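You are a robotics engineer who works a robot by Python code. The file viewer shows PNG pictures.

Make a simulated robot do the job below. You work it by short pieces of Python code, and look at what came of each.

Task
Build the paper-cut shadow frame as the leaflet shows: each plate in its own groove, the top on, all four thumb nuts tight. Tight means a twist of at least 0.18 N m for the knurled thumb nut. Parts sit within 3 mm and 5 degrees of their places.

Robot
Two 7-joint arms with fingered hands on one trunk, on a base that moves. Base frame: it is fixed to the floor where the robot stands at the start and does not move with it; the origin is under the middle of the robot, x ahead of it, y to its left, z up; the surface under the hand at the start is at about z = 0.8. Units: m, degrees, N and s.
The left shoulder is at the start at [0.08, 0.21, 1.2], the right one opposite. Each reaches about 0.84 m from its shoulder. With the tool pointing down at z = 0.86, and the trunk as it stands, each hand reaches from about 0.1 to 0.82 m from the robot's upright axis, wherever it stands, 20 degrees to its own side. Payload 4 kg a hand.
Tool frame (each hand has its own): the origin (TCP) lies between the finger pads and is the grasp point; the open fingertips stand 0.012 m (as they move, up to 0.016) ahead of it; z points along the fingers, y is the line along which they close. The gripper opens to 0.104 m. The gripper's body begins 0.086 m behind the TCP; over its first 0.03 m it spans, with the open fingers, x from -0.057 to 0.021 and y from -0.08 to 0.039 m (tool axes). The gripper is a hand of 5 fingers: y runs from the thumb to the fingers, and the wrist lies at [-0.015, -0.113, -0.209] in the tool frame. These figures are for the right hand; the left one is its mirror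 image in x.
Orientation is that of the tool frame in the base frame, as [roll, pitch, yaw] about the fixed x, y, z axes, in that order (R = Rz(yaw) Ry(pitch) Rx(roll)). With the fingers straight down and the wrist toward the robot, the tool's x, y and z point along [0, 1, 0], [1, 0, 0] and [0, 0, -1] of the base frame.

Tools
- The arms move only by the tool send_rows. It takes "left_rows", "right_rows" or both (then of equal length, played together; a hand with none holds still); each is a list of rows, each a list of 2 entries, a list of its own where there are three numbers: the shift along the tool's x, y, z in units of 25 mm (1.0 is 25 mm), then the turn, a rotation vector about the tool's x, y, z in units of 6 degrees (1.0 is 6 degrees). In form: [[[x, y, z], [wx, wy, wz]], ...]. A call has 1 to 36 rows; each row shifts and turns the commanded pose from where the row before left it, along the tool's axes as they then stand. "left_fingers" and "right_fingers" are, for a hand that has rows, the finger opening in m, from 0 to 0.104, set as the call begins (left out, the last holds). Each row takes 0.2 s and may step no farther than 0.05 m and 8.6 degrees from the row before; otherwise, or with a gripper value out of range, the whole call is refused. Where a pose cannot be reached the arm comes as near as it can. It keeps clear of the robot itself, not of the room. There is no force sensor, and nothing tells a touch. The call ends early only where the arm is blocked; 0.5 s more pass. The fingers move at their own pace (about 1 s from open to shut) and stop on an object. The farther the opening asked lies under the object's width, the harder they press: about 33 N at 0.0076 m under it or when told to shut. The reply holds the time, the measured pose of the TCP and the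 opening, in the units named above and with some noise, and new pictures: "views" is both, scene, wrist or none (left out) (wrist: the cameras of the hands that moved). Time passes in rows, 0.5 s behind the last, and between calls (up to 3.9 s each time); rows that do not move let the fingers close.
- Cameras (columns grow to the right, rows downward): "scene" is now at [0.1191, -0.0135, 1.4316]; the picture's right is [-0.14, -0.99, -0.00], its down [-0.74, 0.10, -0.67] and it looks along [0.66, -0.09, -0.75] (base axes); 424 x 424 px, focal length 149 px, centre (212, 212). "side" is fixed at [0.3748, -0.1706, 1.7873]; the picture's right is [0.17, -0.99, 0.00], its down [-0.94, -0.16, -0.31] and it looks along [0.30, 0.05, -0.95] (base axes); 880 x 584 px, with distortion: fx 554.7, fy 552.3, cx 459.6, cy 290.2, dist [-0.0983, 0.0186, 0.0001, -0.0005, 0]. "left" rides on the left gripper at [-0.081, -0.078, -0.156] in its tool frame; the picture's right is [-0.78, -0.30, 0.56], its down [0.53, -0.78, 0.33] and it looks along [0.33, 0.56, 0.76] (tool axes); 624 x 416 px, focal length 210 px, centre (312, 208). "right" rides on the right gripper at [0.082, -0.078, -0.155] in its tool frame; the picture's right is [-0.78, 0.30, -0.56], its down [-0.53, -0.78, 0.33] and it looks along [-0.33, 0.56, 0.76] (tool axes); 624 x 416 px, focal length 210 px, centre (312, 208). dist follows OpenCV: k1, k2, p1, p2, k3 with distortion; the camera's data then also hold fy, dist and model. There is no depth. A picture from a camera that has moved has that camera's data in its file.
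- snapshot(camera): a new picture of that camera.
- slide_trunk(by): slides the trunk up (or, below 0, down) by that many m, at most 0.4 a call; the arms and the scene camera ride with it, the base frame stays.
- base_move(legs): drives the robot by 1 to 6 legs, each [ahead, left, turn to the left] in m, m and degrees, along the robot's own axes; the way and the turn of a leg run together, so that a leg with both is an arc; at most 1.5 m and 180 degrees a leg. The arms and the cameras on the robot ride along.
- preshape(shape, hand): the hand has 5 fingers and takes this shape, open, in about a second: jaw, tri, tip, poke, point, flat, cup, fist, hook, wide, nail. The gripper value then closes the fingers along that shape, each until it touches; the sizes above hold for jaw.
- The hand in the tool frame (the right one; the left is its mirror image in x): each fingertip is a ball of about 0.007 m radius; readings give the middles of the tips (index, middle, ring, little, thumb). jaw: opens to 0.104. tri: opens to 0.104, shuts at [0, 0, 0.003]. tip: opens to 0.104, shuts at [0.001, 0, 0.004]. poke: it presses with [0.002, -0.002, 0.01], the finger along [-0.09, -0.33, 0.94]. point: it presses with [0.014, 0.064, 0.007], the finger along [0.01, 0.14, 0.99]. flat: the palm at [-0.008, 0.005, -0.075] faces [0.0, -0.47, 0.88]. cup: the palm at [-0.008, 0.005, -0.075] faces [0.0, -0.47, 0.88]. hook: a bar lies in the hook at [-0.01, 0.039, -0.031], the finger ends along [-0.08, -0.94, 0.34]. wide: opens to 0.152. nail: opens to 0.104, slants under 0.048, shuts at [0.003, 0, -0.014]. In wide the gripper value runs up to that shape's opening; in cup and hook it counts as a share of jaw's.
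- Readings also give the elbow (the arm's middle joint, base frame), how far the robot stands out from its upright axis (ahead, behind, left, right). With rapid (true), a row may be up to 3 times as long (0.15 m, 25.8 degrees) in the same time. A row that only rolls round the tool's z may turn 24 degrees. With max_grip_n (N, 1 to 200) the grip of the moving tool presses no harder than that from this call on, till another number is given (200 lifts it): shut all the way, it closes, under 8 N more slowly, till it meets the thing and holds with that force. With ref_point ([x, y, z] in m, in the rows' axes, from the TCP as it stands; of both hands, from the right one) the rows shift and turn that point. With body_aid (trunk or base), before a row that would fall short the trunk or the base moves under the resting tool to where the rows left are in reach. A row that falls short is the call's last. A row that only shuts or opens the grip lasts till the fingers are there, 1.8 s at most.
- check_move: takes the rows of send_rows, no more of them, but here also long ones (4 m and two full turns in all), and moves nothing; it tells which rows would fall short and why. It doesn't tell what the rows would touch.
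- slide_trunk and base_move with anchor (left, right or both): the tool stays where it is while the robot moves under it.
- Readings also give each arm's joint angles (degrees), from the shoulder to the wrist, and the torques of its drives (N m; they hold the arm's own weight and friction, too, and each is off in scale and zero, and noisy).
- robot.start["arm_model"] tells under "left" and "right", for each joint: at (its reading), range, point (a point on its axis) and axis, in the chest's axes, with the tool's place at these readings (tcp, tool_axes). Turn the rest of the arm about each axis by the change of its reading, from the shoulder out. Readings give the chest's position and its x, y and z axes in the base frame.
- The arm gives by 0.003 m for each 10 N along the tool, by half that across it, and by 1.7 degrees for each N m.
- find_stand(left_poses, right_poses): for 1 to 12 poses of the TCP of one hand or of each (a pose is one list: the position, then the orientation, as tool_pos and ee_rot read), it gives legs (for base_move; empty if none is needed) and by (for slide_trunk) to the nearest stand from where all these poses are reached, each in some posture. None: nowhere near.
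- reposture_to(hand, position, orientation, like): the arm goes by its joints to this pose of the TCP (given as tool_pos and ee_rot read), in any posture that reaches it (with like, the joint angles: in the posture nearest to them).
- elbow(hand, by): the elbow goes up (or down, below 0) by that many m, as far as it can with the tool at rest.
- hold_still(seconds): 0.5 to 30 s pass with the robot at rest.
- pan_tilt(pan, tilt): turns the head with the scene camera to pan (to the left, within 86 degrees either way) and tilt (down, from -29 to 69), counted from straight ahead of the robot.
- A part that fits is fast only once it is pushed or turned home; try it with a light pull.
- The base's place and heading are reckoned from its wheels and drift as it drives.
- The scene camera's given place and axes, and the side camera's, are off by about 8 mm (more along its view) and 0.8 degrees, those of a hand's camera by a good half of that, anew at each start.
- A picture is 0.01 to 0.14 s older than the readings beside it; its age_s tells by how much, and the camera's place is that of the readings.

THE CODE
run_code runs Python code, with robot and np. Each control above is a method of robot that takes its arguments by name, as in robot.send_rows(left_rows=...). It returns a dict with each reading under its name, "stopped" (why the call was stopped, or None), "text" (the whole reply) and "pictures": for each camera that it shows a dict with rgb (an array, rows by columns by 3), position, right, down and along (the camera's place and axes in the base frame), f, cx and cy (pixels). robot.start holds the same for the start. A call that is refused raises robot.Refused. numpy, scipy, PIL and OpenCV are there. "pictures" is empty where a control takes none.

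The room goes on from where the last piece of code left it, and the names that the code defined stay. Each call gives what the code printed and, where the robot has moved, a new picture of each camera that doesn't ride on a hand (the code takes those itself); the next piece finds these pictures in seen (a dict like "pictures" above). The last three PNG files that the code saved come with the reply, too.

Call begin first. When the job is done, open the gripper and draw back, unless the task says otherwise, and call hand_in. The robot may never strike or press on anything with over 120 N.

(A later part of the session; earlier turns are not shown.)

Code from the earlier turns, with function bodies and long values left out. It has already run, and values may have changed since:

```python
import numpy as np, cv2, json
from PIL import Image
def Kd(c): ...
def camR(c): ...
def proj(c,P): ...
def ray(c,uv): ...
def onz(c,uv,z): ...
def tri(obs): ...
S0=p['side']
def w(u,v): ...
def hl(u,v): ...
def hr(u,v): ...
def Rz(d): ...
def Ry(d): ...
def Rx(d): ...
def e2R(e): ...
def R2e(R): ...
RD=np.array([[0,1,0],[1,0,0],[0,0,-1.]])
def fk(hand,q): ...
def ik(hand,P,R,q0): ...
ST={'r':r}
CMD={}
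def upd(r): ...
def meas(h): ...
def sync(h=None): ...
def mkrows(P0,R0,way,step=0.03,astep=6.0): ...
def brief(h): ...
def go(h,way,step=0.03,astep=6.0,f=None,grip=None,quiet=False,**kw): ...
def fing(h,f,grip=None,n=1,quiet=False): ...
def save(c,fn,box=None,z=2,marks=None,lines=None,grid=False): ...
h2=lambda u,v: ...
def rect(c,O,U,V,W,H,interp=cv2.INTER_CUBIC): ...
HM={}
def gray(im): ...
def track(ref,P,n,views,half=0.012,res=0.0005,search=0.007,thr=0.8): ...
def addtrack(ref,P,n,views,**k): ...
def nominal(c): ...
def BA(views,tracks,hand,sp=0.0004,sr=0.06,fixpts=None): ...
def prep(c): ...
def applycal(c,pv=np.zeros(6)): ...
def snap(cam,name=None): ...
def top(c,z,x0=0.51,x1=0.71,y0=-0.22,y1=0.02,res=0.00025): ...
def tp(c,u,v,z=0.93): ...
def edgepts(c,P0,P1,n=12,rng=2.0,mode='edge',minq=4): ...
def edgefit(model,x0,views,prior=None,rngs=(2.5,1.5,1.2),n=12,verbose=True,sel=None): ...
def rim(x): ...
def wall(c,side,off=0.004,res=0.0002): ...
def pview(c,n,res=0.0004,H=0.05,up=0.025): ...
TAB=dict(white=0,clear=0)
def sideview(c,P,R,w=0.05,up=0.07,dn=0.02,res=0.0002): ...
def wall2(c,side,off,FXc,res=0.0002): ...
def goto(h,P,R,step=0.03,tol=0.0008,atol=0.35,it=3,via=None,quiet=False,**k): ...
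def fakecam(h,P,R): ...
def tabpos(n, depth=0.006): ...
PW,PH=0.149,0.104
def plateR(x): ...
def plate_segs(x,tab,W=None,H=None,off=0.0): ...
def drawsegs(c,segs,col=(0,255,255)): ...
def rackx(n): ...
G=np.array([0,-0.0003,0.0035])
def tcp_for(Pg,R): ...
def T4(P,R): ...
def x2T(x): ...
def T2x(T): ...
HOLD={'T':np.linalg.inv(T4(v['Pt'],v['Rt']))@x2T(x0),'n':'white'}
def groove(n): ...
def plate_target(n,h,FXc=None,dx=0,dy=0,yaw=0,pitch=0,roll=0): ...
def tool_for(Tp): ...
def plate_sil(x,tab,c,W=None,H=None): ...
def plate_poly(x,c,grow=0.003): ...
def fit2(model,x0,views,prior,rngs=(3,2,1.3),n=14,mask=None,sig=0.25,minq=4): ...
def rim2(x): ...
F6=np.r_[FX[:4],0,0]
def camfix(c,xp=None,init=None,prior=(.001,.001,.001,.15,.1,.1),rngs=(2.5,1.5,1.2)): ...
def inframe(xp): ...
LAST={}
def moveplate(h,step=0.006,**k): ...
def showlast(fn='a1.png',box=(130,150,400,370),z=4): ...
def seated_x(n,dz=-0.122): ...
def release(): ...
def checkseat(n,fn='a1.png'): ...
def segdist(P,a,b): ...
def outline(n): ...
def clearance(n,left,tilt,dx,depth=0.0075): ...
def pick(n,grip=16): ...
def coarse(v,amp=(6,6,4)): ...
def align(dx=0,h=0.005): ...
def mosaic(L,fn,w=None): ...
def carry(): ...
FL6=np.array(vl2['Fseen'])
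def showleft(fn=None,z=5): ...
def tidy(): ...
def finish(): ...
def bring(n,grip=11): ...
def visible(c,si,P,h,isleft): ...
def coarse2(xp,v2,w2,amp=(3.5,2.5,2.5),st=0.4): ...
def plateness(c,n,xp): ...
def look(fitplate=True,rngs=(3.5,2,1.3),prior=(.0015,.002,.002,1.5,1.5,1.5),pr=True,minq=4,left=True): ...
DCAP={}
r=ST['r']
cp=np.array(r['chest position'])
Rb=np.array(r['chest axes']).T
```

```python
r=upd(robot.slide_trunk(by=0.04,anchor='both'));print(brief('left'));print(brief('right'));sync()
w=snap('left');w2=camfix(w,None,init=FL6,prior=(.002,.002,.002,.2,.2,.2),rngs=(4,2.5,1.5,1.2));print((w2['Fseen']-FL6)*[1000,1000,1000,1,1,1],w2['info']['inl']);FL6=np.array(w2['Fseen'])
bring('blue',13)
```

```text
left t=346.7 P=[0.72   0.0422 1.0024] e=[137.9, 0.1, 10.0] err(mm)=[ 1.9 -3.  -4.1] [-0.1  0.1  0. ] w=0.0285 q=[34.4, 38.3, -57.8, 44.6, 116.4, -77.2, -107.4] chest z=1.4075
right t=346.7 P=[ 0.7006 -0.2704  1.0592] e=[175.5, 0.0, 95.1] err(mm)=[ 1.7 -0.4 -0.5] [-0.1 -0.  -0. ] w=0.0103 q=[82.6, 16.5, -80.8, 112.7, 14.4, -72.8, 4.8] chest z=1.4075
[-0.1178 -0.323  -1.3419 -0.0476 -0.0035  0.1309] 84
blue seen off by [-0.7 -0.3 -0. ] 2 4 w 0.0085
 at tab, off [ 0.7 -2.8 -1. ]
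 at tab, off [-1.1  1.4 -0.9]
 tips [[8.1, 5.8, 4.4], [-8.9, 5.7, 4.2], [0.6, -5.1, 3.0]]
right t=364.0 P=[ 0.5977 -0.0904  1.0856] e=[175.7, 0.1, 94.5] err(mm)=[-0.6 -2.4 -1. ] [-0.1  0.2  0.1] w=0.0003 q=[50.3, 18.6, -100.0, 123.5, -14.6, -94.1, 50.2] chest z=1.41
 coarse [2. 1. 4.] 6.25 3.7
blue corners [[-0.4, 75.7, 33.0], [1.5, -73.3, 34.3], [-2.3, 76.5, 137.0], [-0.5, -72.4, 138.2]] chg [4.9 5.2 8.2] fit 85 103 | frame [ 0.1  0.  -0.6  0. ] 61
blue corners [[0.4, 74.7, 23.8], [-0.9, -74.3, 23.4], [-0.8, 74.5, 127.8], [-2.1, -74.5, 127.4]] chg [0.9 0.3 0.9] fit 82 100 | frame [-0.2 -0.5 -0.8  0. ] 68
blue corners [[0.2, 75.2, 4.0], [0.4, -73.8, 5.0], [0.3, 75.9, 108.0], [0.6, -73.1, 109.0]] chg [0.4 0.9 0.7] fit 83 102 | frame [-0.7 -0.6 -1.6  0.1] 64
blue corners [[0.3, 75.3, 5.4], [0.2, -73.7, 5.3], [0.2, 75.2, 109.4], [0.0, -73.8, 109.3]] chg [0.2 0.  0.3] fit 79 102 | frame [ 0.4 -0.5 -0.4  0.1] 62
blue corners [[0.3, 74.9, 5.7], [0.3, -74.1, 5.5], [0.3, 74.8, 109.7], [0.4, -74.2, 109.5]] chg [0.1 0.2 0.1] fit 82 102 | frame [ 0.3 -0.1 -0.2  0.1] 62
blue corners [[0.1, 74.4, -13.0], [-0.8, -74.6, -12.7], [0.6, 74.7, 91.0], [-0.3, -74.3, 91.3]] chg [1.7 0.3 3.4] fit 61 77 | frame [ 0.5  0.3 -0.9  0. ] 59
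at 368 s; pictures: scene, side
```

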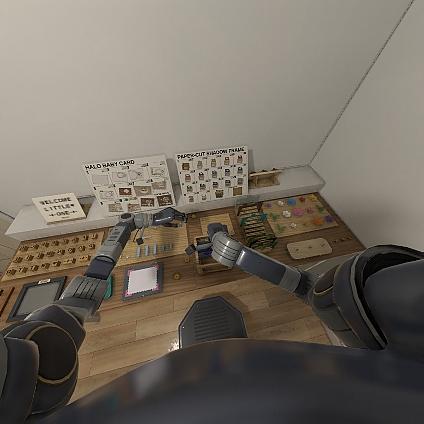

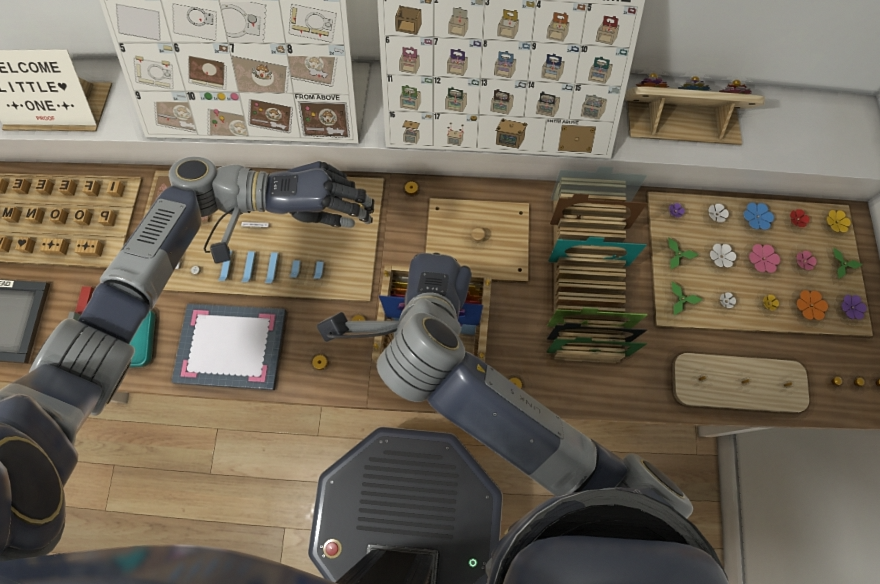

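```python
look();mosaic([showlast(None,z=3.5),showleft(z=5)],'blue1.png');print('in tool',T2x(T4(np.zeros(3),RD)@HOLD['T']))
```

```text
blue corners [[-0.5, 74.6, -15.2], [-2.5, -74.4, -15.1], [2.0, 74.6, 88.8], [-0.1, -74.4, 88.8]] chg [1.7 0.2 2.5] fit 42 46 | frame [ 0.4  0.4 -0.9  0. ] 60
in tool [-0.0002 -0.0021 -0.0156 -0.2651  4.4396 -0.92  ]
at 368 s; pictures: blue1.png
```

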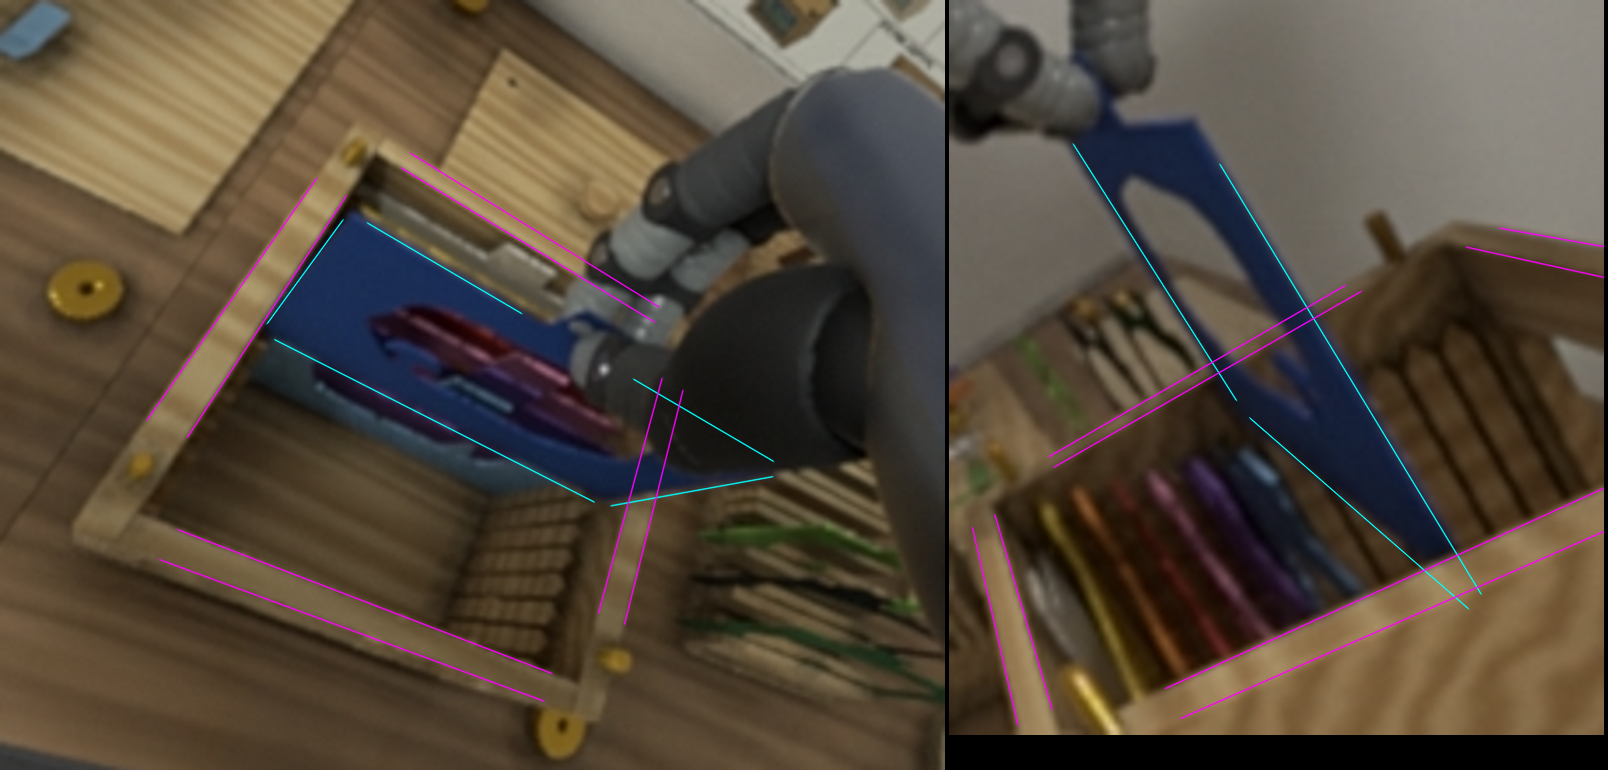

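```python
def visible(c,si,P,h,isleft):
    if isleft and si<2: return si==0 and h>-0.085
    if h>-0.016 and not isleft: return True
    if si>3: return h>0.003
    if si<2: return True
    return P[2]>F6[2]+(0.012 if isleft else 0.004)
HOLD['T']=HOLD['T']@T4([0,0,0.004],np.eye(3))
look();look();A=showleft(z=4);print('in tool',T2x(T4(np.zeros(3),RD)@HOLD['T']))
assert abs(LAST['Q'][:2,0]).max()<2.5
mosaic([A,*finish()],'blue2.png');tidy()
```

```text
blue corners [[0.2, 74.5, -13.7], [-0.5, -74.5, -13.6], [0.9, 74.6, 90.3], [0.2, -74.4, 90.4]] chg [1.9 0.1 2.5] fit 66 97 | frame [ 0.4  0.4 -0.9  0. ] 59
blue corners [[0.3, 74.6, -13.7], [-0.8, -74.4, -13.7], [1.0, 74.6, 90.3], [-0.0, -74.4, 90.3]] chg [0.3 0.1 0.1] fit 72 100 | frame [ 0.4  0.3 -0.8  0. ] 61
in tool [-0.0006 -0.002  -0.0141  0.131   3.4973 -0.8852]
blue corners [[0.5, 74.4, -34.3], [-0.5, -74.6, -35.2], [0.4, 73.7, 69.7], [-0.6, -75.3, 68.8]] chg [1.  0.8 1.9] fit 37 48 | frame [-0.  -0.1 -0.4  0. ] 55
blue corners [[0.3, 76.9, -73.8], [0.3, -72.1, -78.1], [-0.4, 73.8, 30.2], [-0.4, -75.1, 25.8]] chg [1.9 3.  2.6] fit 26 33 | frame [-0.4  0.  -1.1  0. ] 52
blue corners [[2.0, 75.0, -102.3], [1.1, -74.0, -102.5], [2.0, 74.8, 1.7], [1.2, -74.2, 1.5]] chg [1.6 0.6 1.1] fit 13 13 | frame [-0.2 -0.3 -0.7 -0. ] 54
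 tips over rim [11.2 12.1 11.2] hend -0.1038
frame [ 0.1  0.3 -0.9  0. ] 62 72
q was [63.3, 24.2, -118.1, 119.2, -13.2, -85.6, 60.1] now [79.2, 11.2, -74.3, 112.7, 12.2, -73.7, -0.1] [0.3083, -0.3243, 1.1163]
at 379 s; pictures: scene, side, a1.png, blue2.png
```

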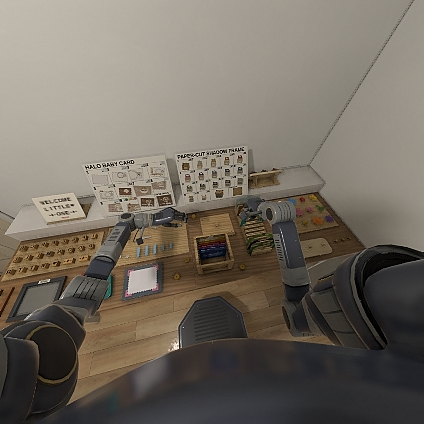

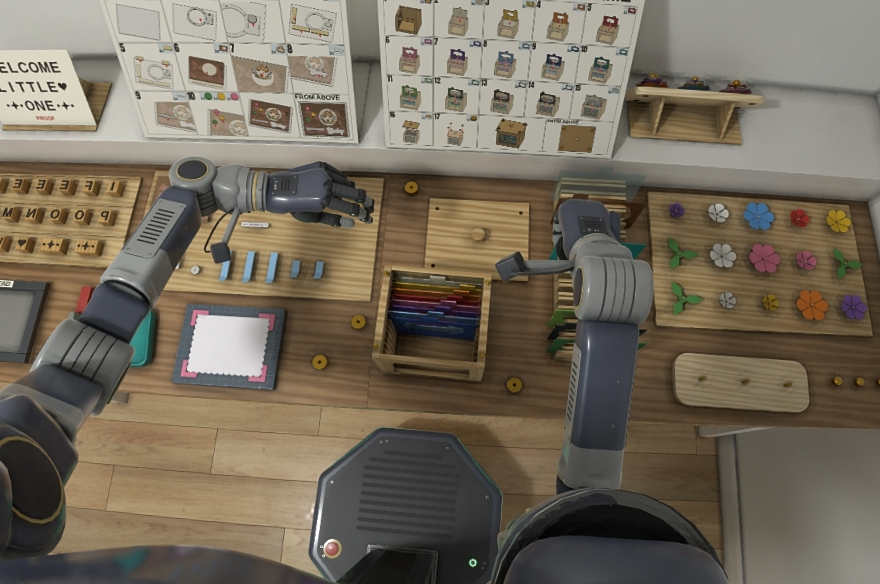

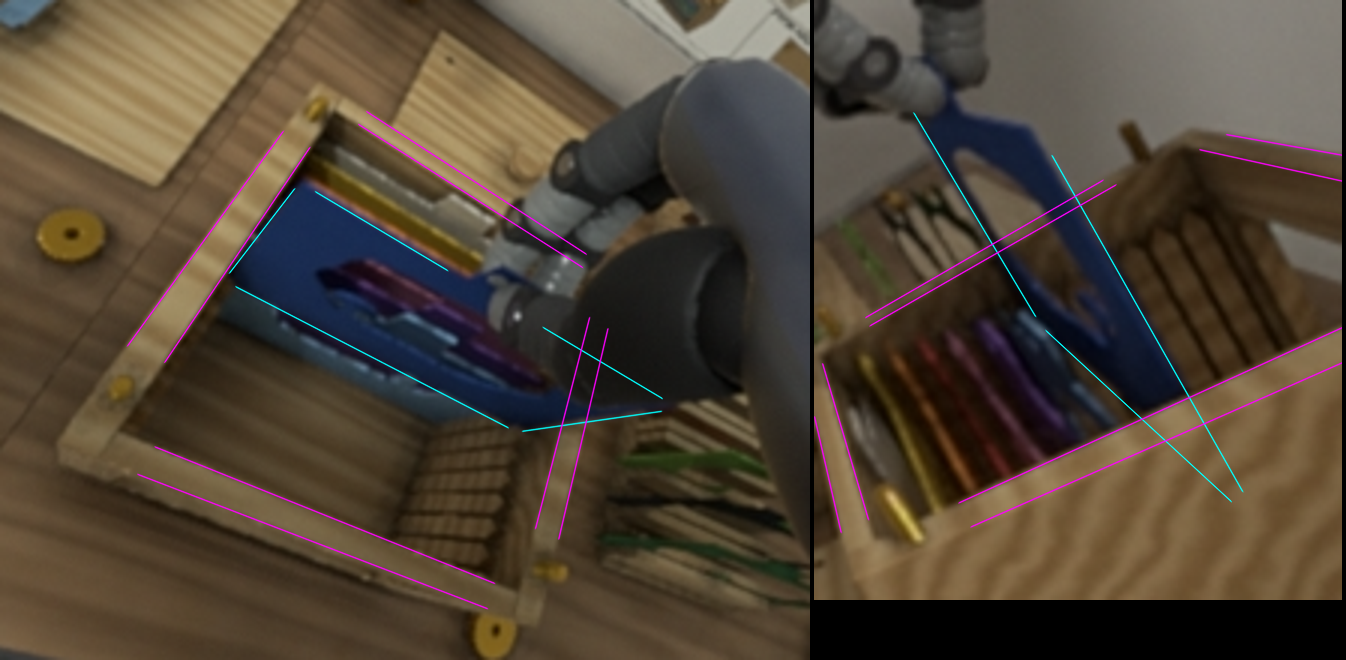

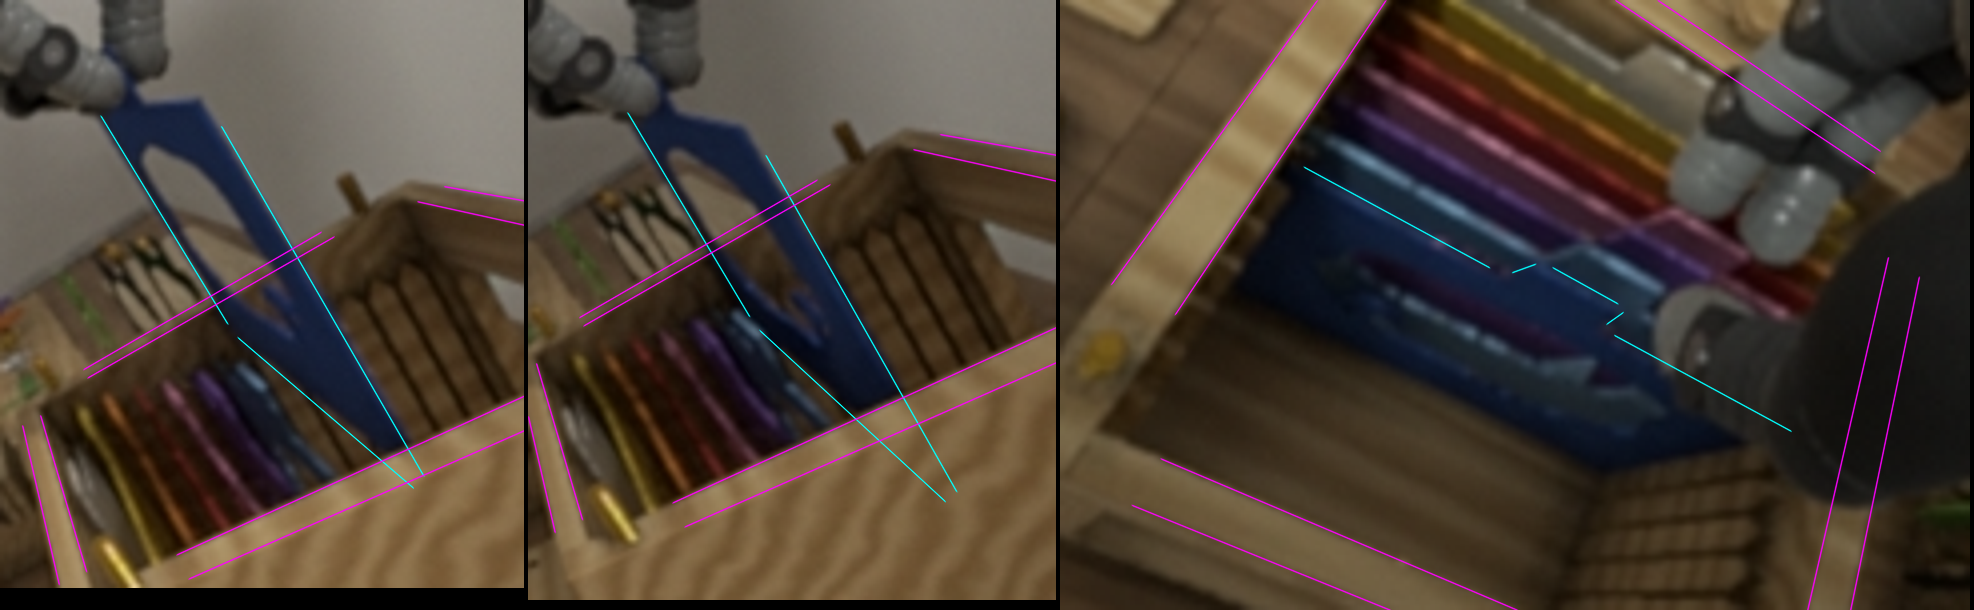

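```python
def bring(n,grip=13):
    A=pick(n,grip);carry();coarse(snap('right'),amp=(8,6,3));look();look();Bq=showlast(None,z=2.5)
    try:
        assert LAST['info']['inl']>=40,'weak fit'
        moveplate(0.022);look()
        ok=align();assert ok,'not aligned'
        moveplate(-0.009,step=0.004);look()
    finally:
        mosaic([Bq,showlast(None,z=3),showleft(z=4)],n+'_in.png')
    print('in tool',T2x(T4(np.zeros(3),RD)@HOLD['T']))
_ms=mosaic
def finish():
    n=HOLD['n']
    moveplate(-0.034,step=0.005);look(fitplate=False)
    A=showlast(None,z=3);Al=showleft(z=4)
    if not(abs(LAST['dch'][2:,2]).max()<3.8 and LAST['info']['inl']>=8 and abs(LAST['Q'][:,0]).max()<3.5):
        mosaic([A,Al],n+'_chk.png');raise RuntimeError('check')
    moveplate(-0.075,step=0.008);look(fitplate=False)
    assert abs(LAST['dch'][2:,2].mean())<3,'check'
    v2=LAST['v'];Gh=(np.linalg.inv(HOLD['T'])@np.r_[G,1])[2]
    hend=0.011-Gh-PH
    moveplate(hend,step=0.006);look(fitplate=False)
    v2=LAST['v'];print(' tips over rim',(((v2['Pt']+v2['tips']@v2['Rt'].T)[[0,1,4],2]-F6[2])*1000).round(1),'hend',round(hend,4))
    assert abs(LAST['dch'][2:,2].mean())<4,'check'
    CMD['right']=(v2['Pt'],v2['Rt']);release();Bq=checkseat(n,None)
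    mosaic([Al,Bq],n+'_seat.png')
bring('teal')
```

```text
teal seen off by [-1.7  0.3 -0.2] 12 15 w 0.0101
 at tab, off [-0.8 -1.2  0.5]
 tips [[9.4, 4.5, 3.7], [-8.9, 5.4, 4.8], [0.6, -8.3, 3.1]]
right t=391.1 P=[ 0.5885 -0.0786  1.0865] e=[175.6, 0.1, 94.6] err(mm)=[ 0.7  3.4 -2.1] [-0.1  0.1  0.2] w=0.0002 q=[50.8, 10.4, -99.5, 123.4, -21.3, -93.6, 44.7] chest z=1.41
 coarse [0.5 2.5 1. ] 6.2 4.42
teal corners [[-0.1, 76.0, 30.6], [-2.5, -72.9, 35.9], [-0.1, 79.7, 134.5], [-2.5, -69.2, 139.9]] chg [4.7 3.2 5.5] fit 62 103 | frame [-0.1  0.4 -1.5  0.1] 43
teal corners [[-0.0, 75.5, 30.5], [-2.5, -73.4, 36.9], [-0.4, 80.0, 134.4], [-2.9, -68.9, 140.8]] chg [0.4 0.5 0.9] fit 57 96 | frame [-0.1  0.4 -1.5  0.1] 46
teal corners [[-3.6, 75.4, 21.4], [-2.3, -73.6, 16.8], [-1.5, 72.2, 125.4], [-0.3, -76.7, 120.8]] chg [2.8 1.9 3.6] fit 93 109 | frame [-0.2 -0.  -0.7  0. ] 61
teal corners [[-0.1, 74.5, 4.3], [0.1, -74.5, 3.3], [0.7, 73.8, 108.3], [0.8, -75.2, 107.3]] chg [0.4 0.6 1.1] fit 94 108 | frame [ 0.5  0.9 -0.6  0. ] 58
teal corners [[1.3, 74.0, -9.5], [2.3, -75.0, -11.3], [-0.5, 72.8, 94.5], [0.5, -76.2, 92.7]] chg [4.3 0.8 2.1] fit 63 83 | frame [-0.5  0.1 -0.5  0. ] 52
in tool [-0.002  -0.0128 -0.0164  0.0768  4.7862  0.3715]
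at 394 s; pictures: scene, side
```

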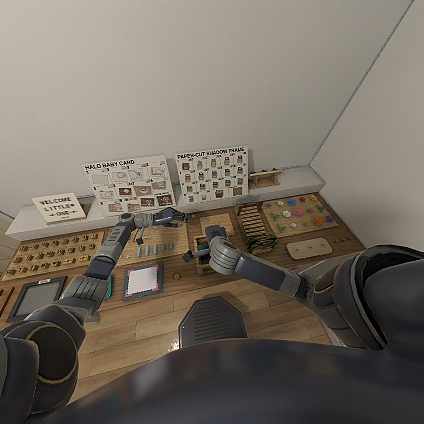

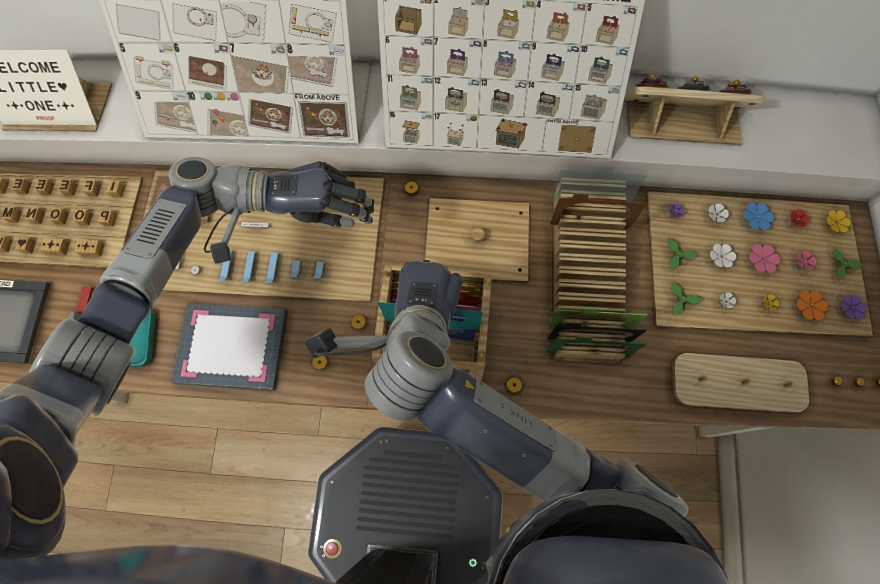

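View /workdir/runs/start0/teal_in.png

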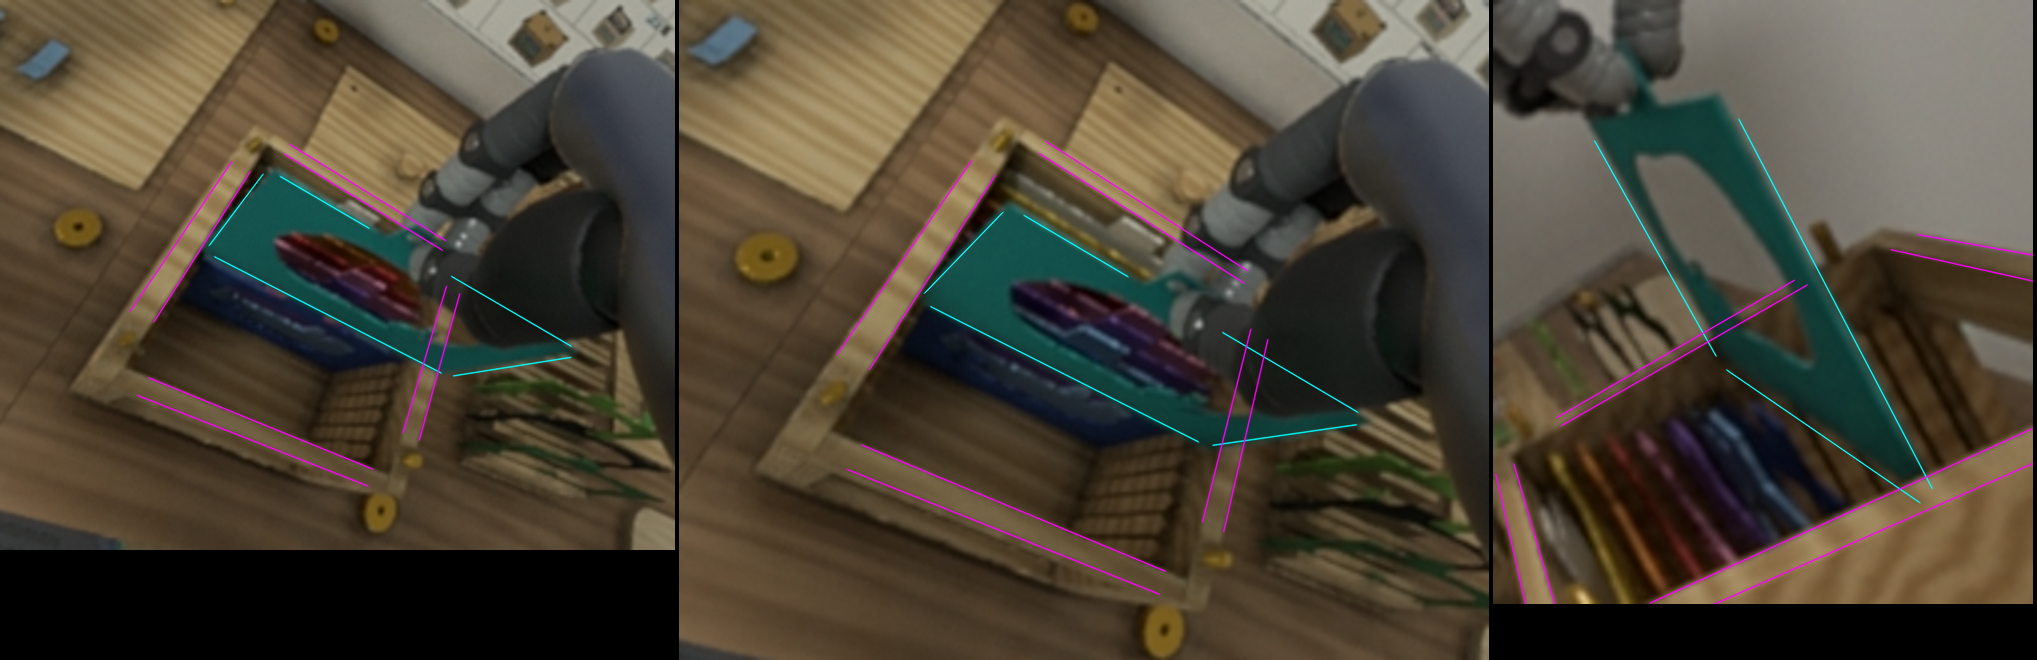

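```python
def mosaic(L,fn):
    H=max(a.shape[0] for a in L);I=Image.fromarray(np.hstack([np.pad(a,((0,H-a.shape[0]),(0,4),(0,0))) for a in L]))
    if I.width>1800: I=I.resize((1800,int(I.height*1800/I.width)),Image.LANCZOS)
    I.save(fn)
DCAP.update(teal=0.75,lgreen=0.6,dgreen=0.6,blue=0.75)
look();finish();tidy();bring('lgreen')
```

```text
teal corners [[1.7, 75.1, -9.3], [1.4, -73.9, -11.2], [-0.4, 73.8, 94.6], [-0.8, -75.2, 92.8]] chg [1.2 1.  0.2] fit 56 93 | frame [-0.5  0.1 -0.5  0. ] 51
teal corners [[2.4, 74.6, -34.0], [1.2, -74.4, -35.0], [2.2, 73.9, 70.0], [1.0, -75.1, 69.0]] chg [1.4 1.2 0.7] fit 43 59 | frame [0.3 0.8 0.2 0. ] 44
teal corners [[1.1, 76.2, -72.5], [1.2, -72.8, -75.5], [0.6, 74.1, 31.5], [0.7, -74.9, 28.4]] chg [0.1 3.1 2.2] fit 30 32 | frame [-0.1  0.7  0.3 -0. ] 44
teal corners [[2.7, 75.8, -103.5], [-0.0, -73.2, -104.7], [2.3, 75.0, 0.4], [-0.4, -73.9, -0.7]] chg [2.5 0.7 2. ] fit 13 14 | frame [-0.3  0.1 -0.2  0. ] 31
 tips over rim [10.7 11.  12.1] hend -0.1057
frame [ 0.  -0.  -0.5 -0.1] 51 58
q was [62.9, 21.3, -121.3, 119.6, -18.8, -88.1, 60.8] now [79.2, 11.2, -74.2, 112.6, 12.3, -73.5, -0.5] [0.3101, -0.3236, 1.1145]
lgreen seen off by [-1.1 -1.1  0.1] 13 17 w 0.0099
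 at tab, off [-0.3  0.1 -1.6]
 at tab, off [0.2 1.3 0.8]
 tips [[8.4, 4.5, 3.5], [-8.8, 5.8, 3.7], [-0.1, -8.5, 2.9]]
right t=420.6 P=[ 0.575  -0.0719  1.0892] e=[175.7, 0.3, 94.8] err(mm)=[-2.1  1.2  0.9] [-0.3  0.2  0.4] w=0.0 q=[47.1, -25.4, -79.8, 124.0, -40.5, -76.6, 16.7] chest z=1.4099
 coarse [-2.5  2.   0.5] 5.9 3.88
lgreen corners [[-3.9, 78.4, 32.6], [-11.0, -70.4, 32.2], [0.8, 78.0, 136.5], [-6.3, -70.9, 136.1]] chg [1.4 1.1 1.2] fit 97 141 | frame [-0.2 -0.6 -1.   0. ] 56
lgreen corners [[-4.0, 78.3, 32.6], [-11.0, -70.5, 32.5], [0.7, 78.1, 136.4], [-6.2, -70.7, 136.4]] chg [0.1 0.2 0.2] fit 108 141 | frame [-0.2 -0.7 -1.1 -0. ] 52
lgreen corners [[1.2, 75.8, 21.5], [0.7, -73.2, 20.1], [1.2, 74.8, 125.5], [0.7, -74.2, 124.1]] chg [0.1 0.8 1.5] fit 92 128 | frame [-0.3 -0.5 -0.7 -0.1] 51
lgreen corners [[-3.7, 73.3, 6.2], [1.2, -75.6, 3.2], [-2.7, 71.2, 110.2], [2.2, -77.7, 107.2]] chg [3.5 1.1 1.2] fit 107 140 | frame [ 0.4 -1.2 -1.  -0. ] 49
lgreen corners [[0.2, 74.5, 3.5], [2.1, -74.5, 4.6], [-0.6, 75.2, 107.5], [1.3, -73.8, 108.6]] chg [0.8 0.3 0.1] fit 106 137 | frame [-0.6 -0.6 -1.5 -0.1] 59
lgreen corners [[-0.4, 74.1, 5.6], [-1.3, -74.9, 5.4], [0.3, 73.9, 109.6], [-0.7, -75.1, 109.4]] chg [0.4 0.2 0. ] fit 106 140 | frame [-0.  -0.3 -1.3 -0. ] 65
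lgreen corners [[-0.3, 74.7, 5.2], [0.1, -74.3, 5.4], [-0.7, 74.9, 109.2], [-0.3, -74.1, 109.4]] chg [0.2 0.  0.1] fit 95 139 | frame [ 0.1 -0.6 -1.2 -0. ] 59
lgreen corners [[1.7, 74.1, -8.3], [0.1, -74.8, -3.0], [0.8, 77.7, 95.6], [-0.8, -71.2, 100.9]] chg [1.5 3.2 4.4] fit 80 106 | frame [-0.2 -0.1 -1.  -0.1] 56
in tool [-0.0014 -0.021  -0.0149 -1.0806  6.9955 -0.5271]
at 426 s; pictures: scene, side, teal_seat.png, lgreen_in.png
```

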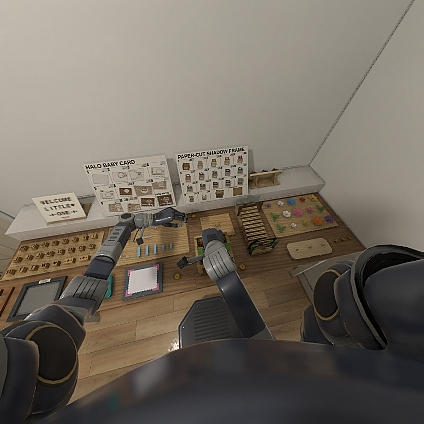

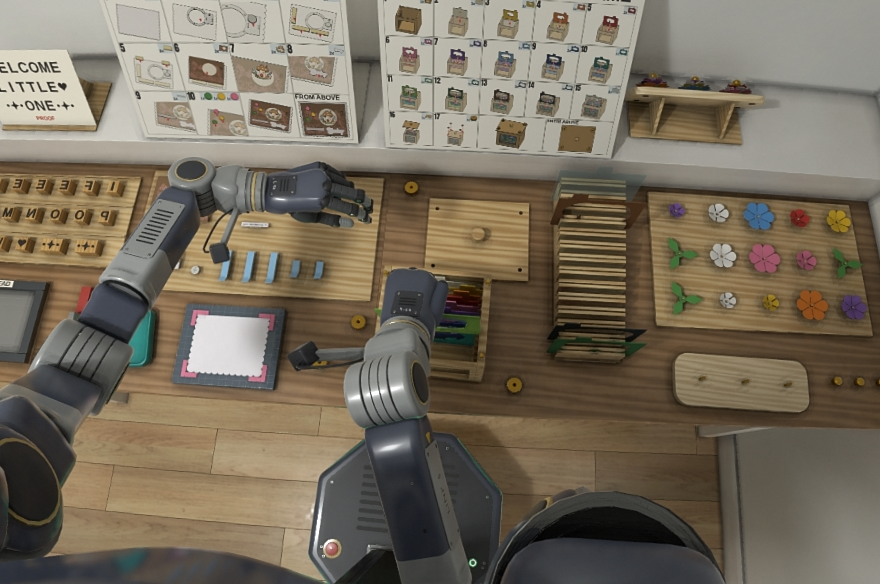

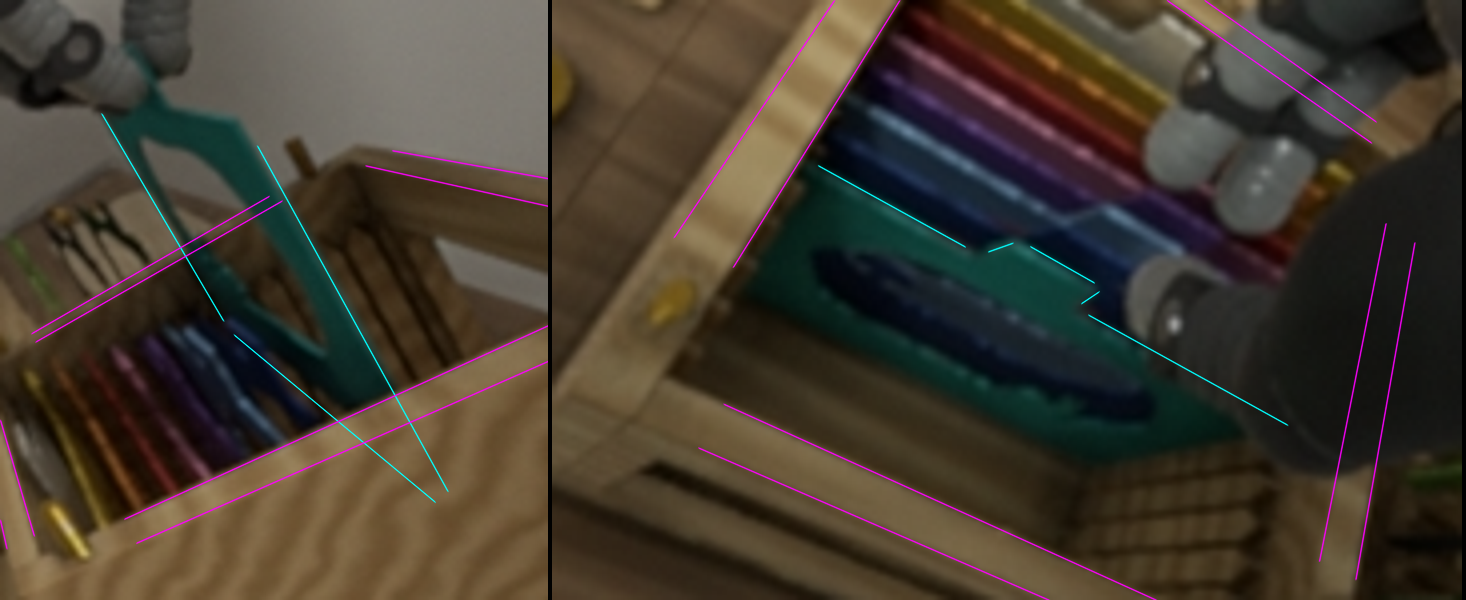

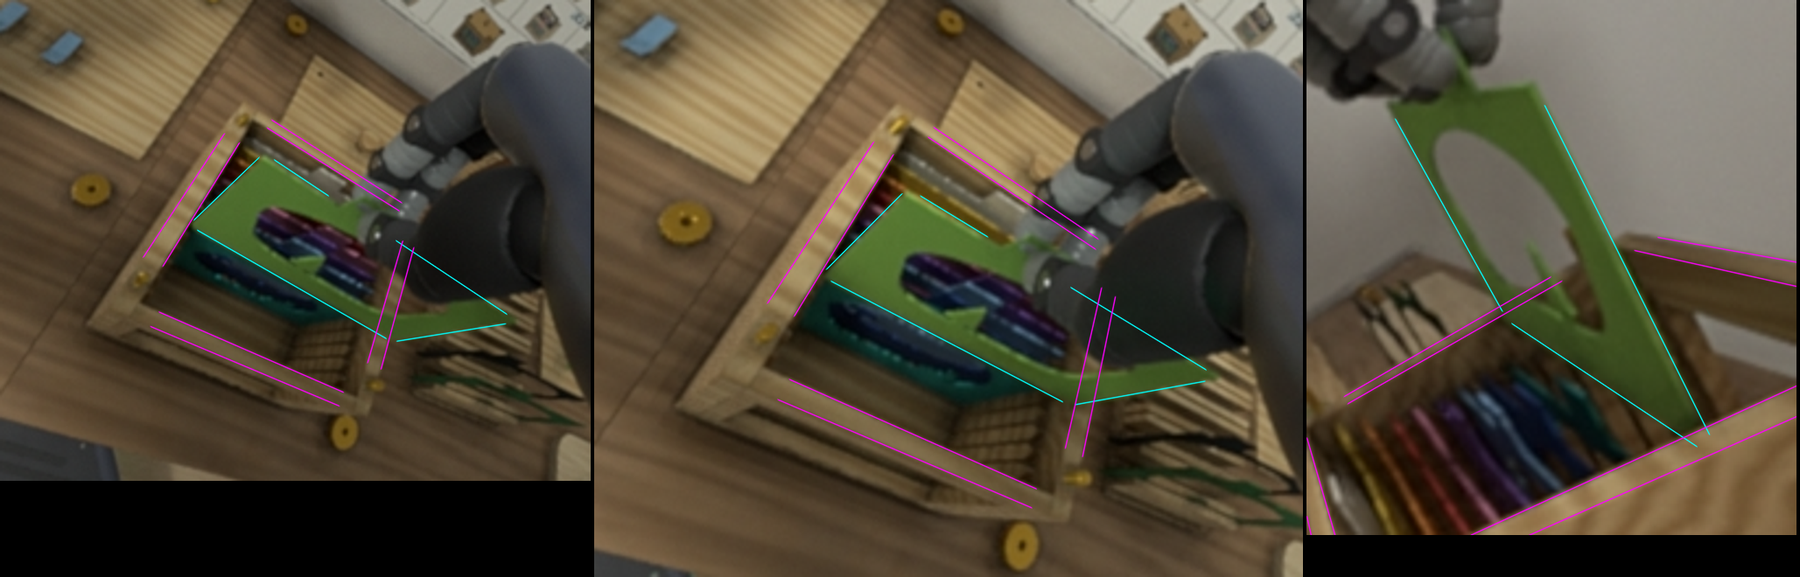

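```python
moveplate(-0.009,step=0.003);look();mosaic([showlast(None,z=3.5),showleft(z=5)],'lg2.png');print('in tool',T2x(T4(np.zeros(3),RD)@HOLD['T']),ST['r']['right_elbow'],brief('right'))
```

```text
lgreen corners [[0.4, 73.1, -12.4], [0.2, -75.7, -3.8], [-0.3, 79.0, 91.5], [-0.5, -69.7, 100.0]] chg [0.9 6.6 6.3] fit 79 107 | frame [ 0.6 -2.1 -0.7 -0.2] 42
in tool [-0.0014 -0.021  -0.0135 -1.3262  6.5973 -4.2019] [0.1678, -0.2067, 1.1497] right t=427.1 P=[ 0.577  -0.0728  1.0466] e=[173.0, -0.7, 95.5] err(mm)=[ 0.6  1.8 -1.1] [0.3 0.  0. ] w=0.0 q=[33.6, -28.5, -61.1, 120.2, -38.0, -61.6, 18.8] chest z=1.4098
at 427 s; pictures: scene, side, lg2.png
```

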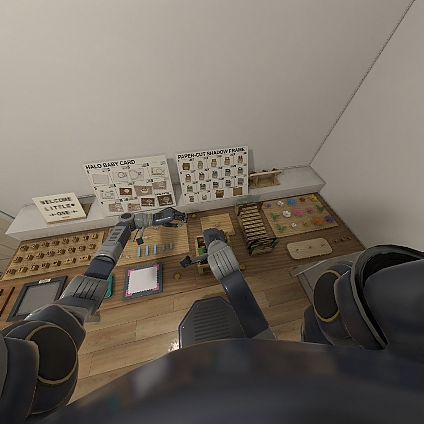

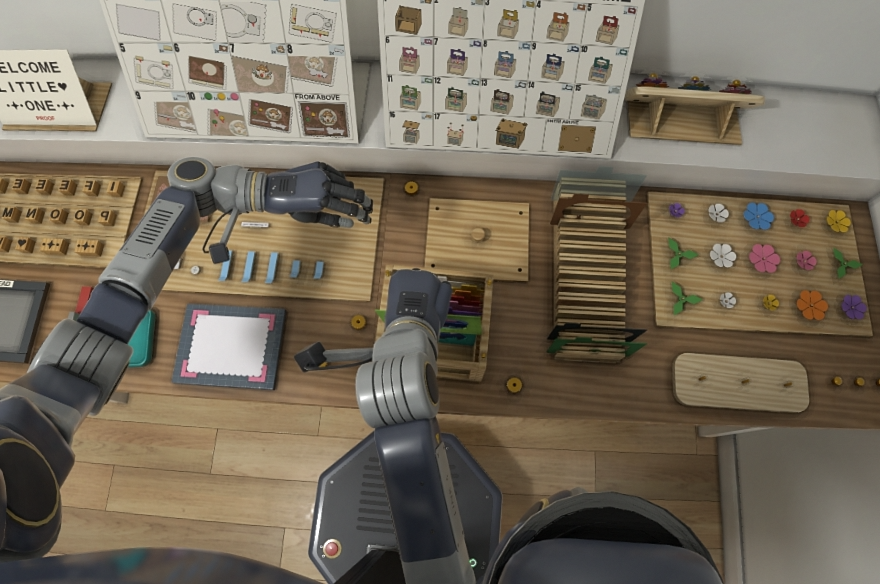

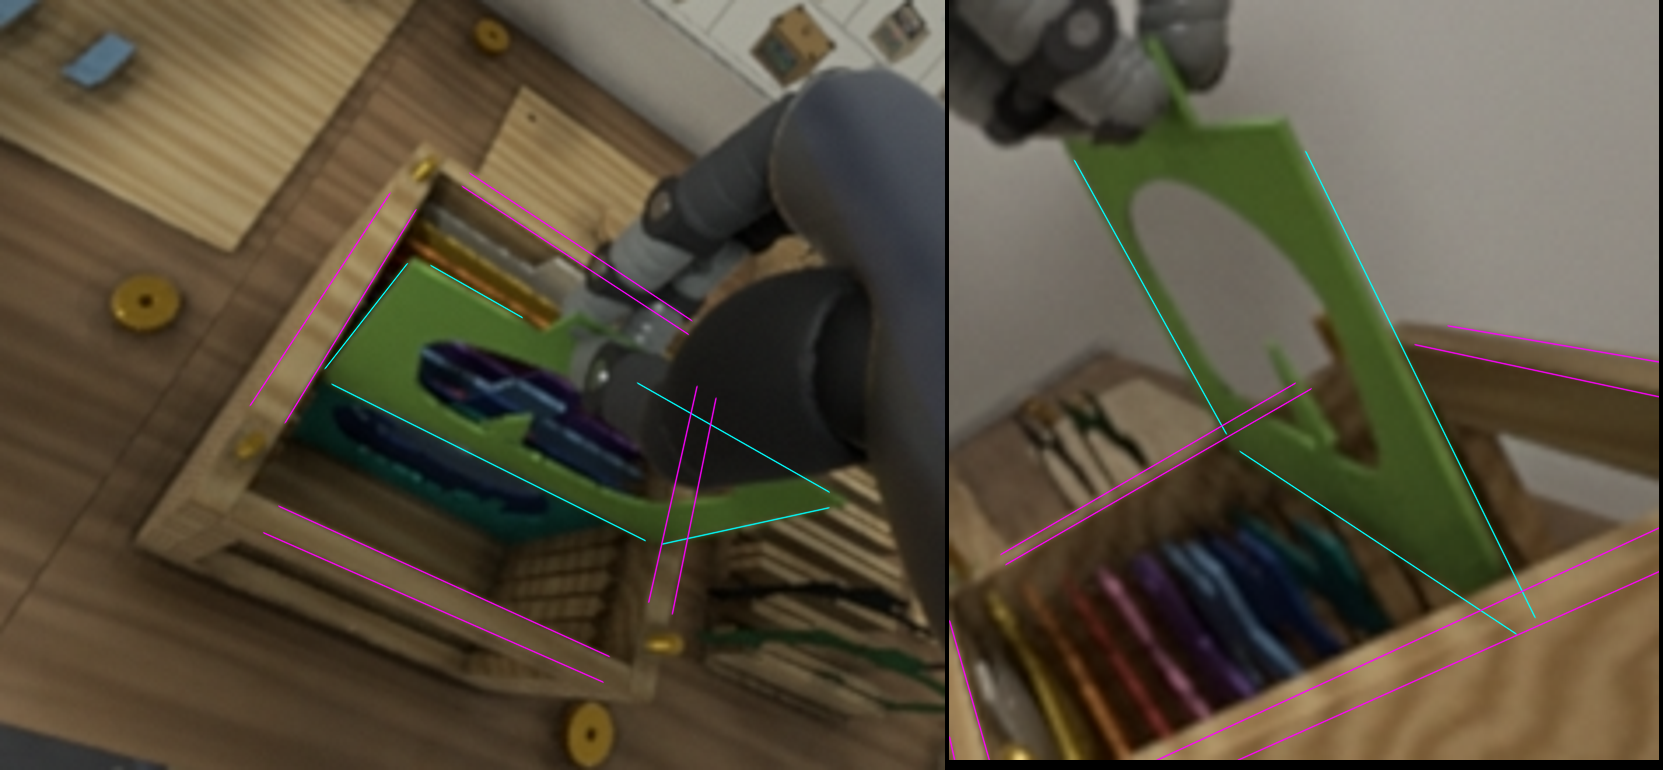

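```python
P,R=CMD['right'];go('right',[(P+[0,0,0.028],R,0.005)])
sd=robot.snapshot(camera='side')['pictures']['side']
a_=save(S0,None,(360,255,510,400),z=6);b_=save(sd,None,(360,255,510,400),z=6);mosaic([a_,b_],'sidecmp.png')
v=snap('right');xp=T2x(T4(v['Pt'],v['Rt'])@HOLD['T'])
v2=camfix(v,xp,prior=(.003,.003,.001,1,.1,.1),rngs=(4,3,2,1.2));print((v2['Fseen']-F6)*[1000,1000,1000,1,1,1],v2['info']['inl'],v2['info']['n'])
w=snap('left');w2=camfix(w,xp,init=FL6,prior=(.003,.003,.0005,1,.1,.1),rngs=(5,3,2,1.2));print((w2['Fseen']-FL6)*[1000,1000,1000,1,1,1],w2['info']['inl'],w2['info']['n'])
mosaic([save(v,None,(130,150,400,370),z=3.5,lines=drawsegs(v,rim2(F6),(255,0,255))),save(w,None,(370,110,624,260),z=3.5,lines=drawsegs(w,rim2(FL6),(255,0,255)))],'rimchk.png')
```

```text
right t=428.7 P=[ 0.5796 -0.0779  1.0724] e=[173.3, -0.5, 95.3] err(mm)=[ 3.2 -3.3 -3.3] [ 0.1  0.3 -0.2] w=0.0 q=[37.1, -25.9, -67.2, 123.5, -38.1, -68.9, 17.9] chest z=1.4106
[ 1.24   -0.7784 -1.0032 -0.0527  0.0169 -0.005 ] 53 60
[ 0.3574  0.9775  0.5434 -0.1157  0.0055  0.0059] 79 97
at 429 s; pictures: scene, side, sidecmp.png, rimchk.png
```

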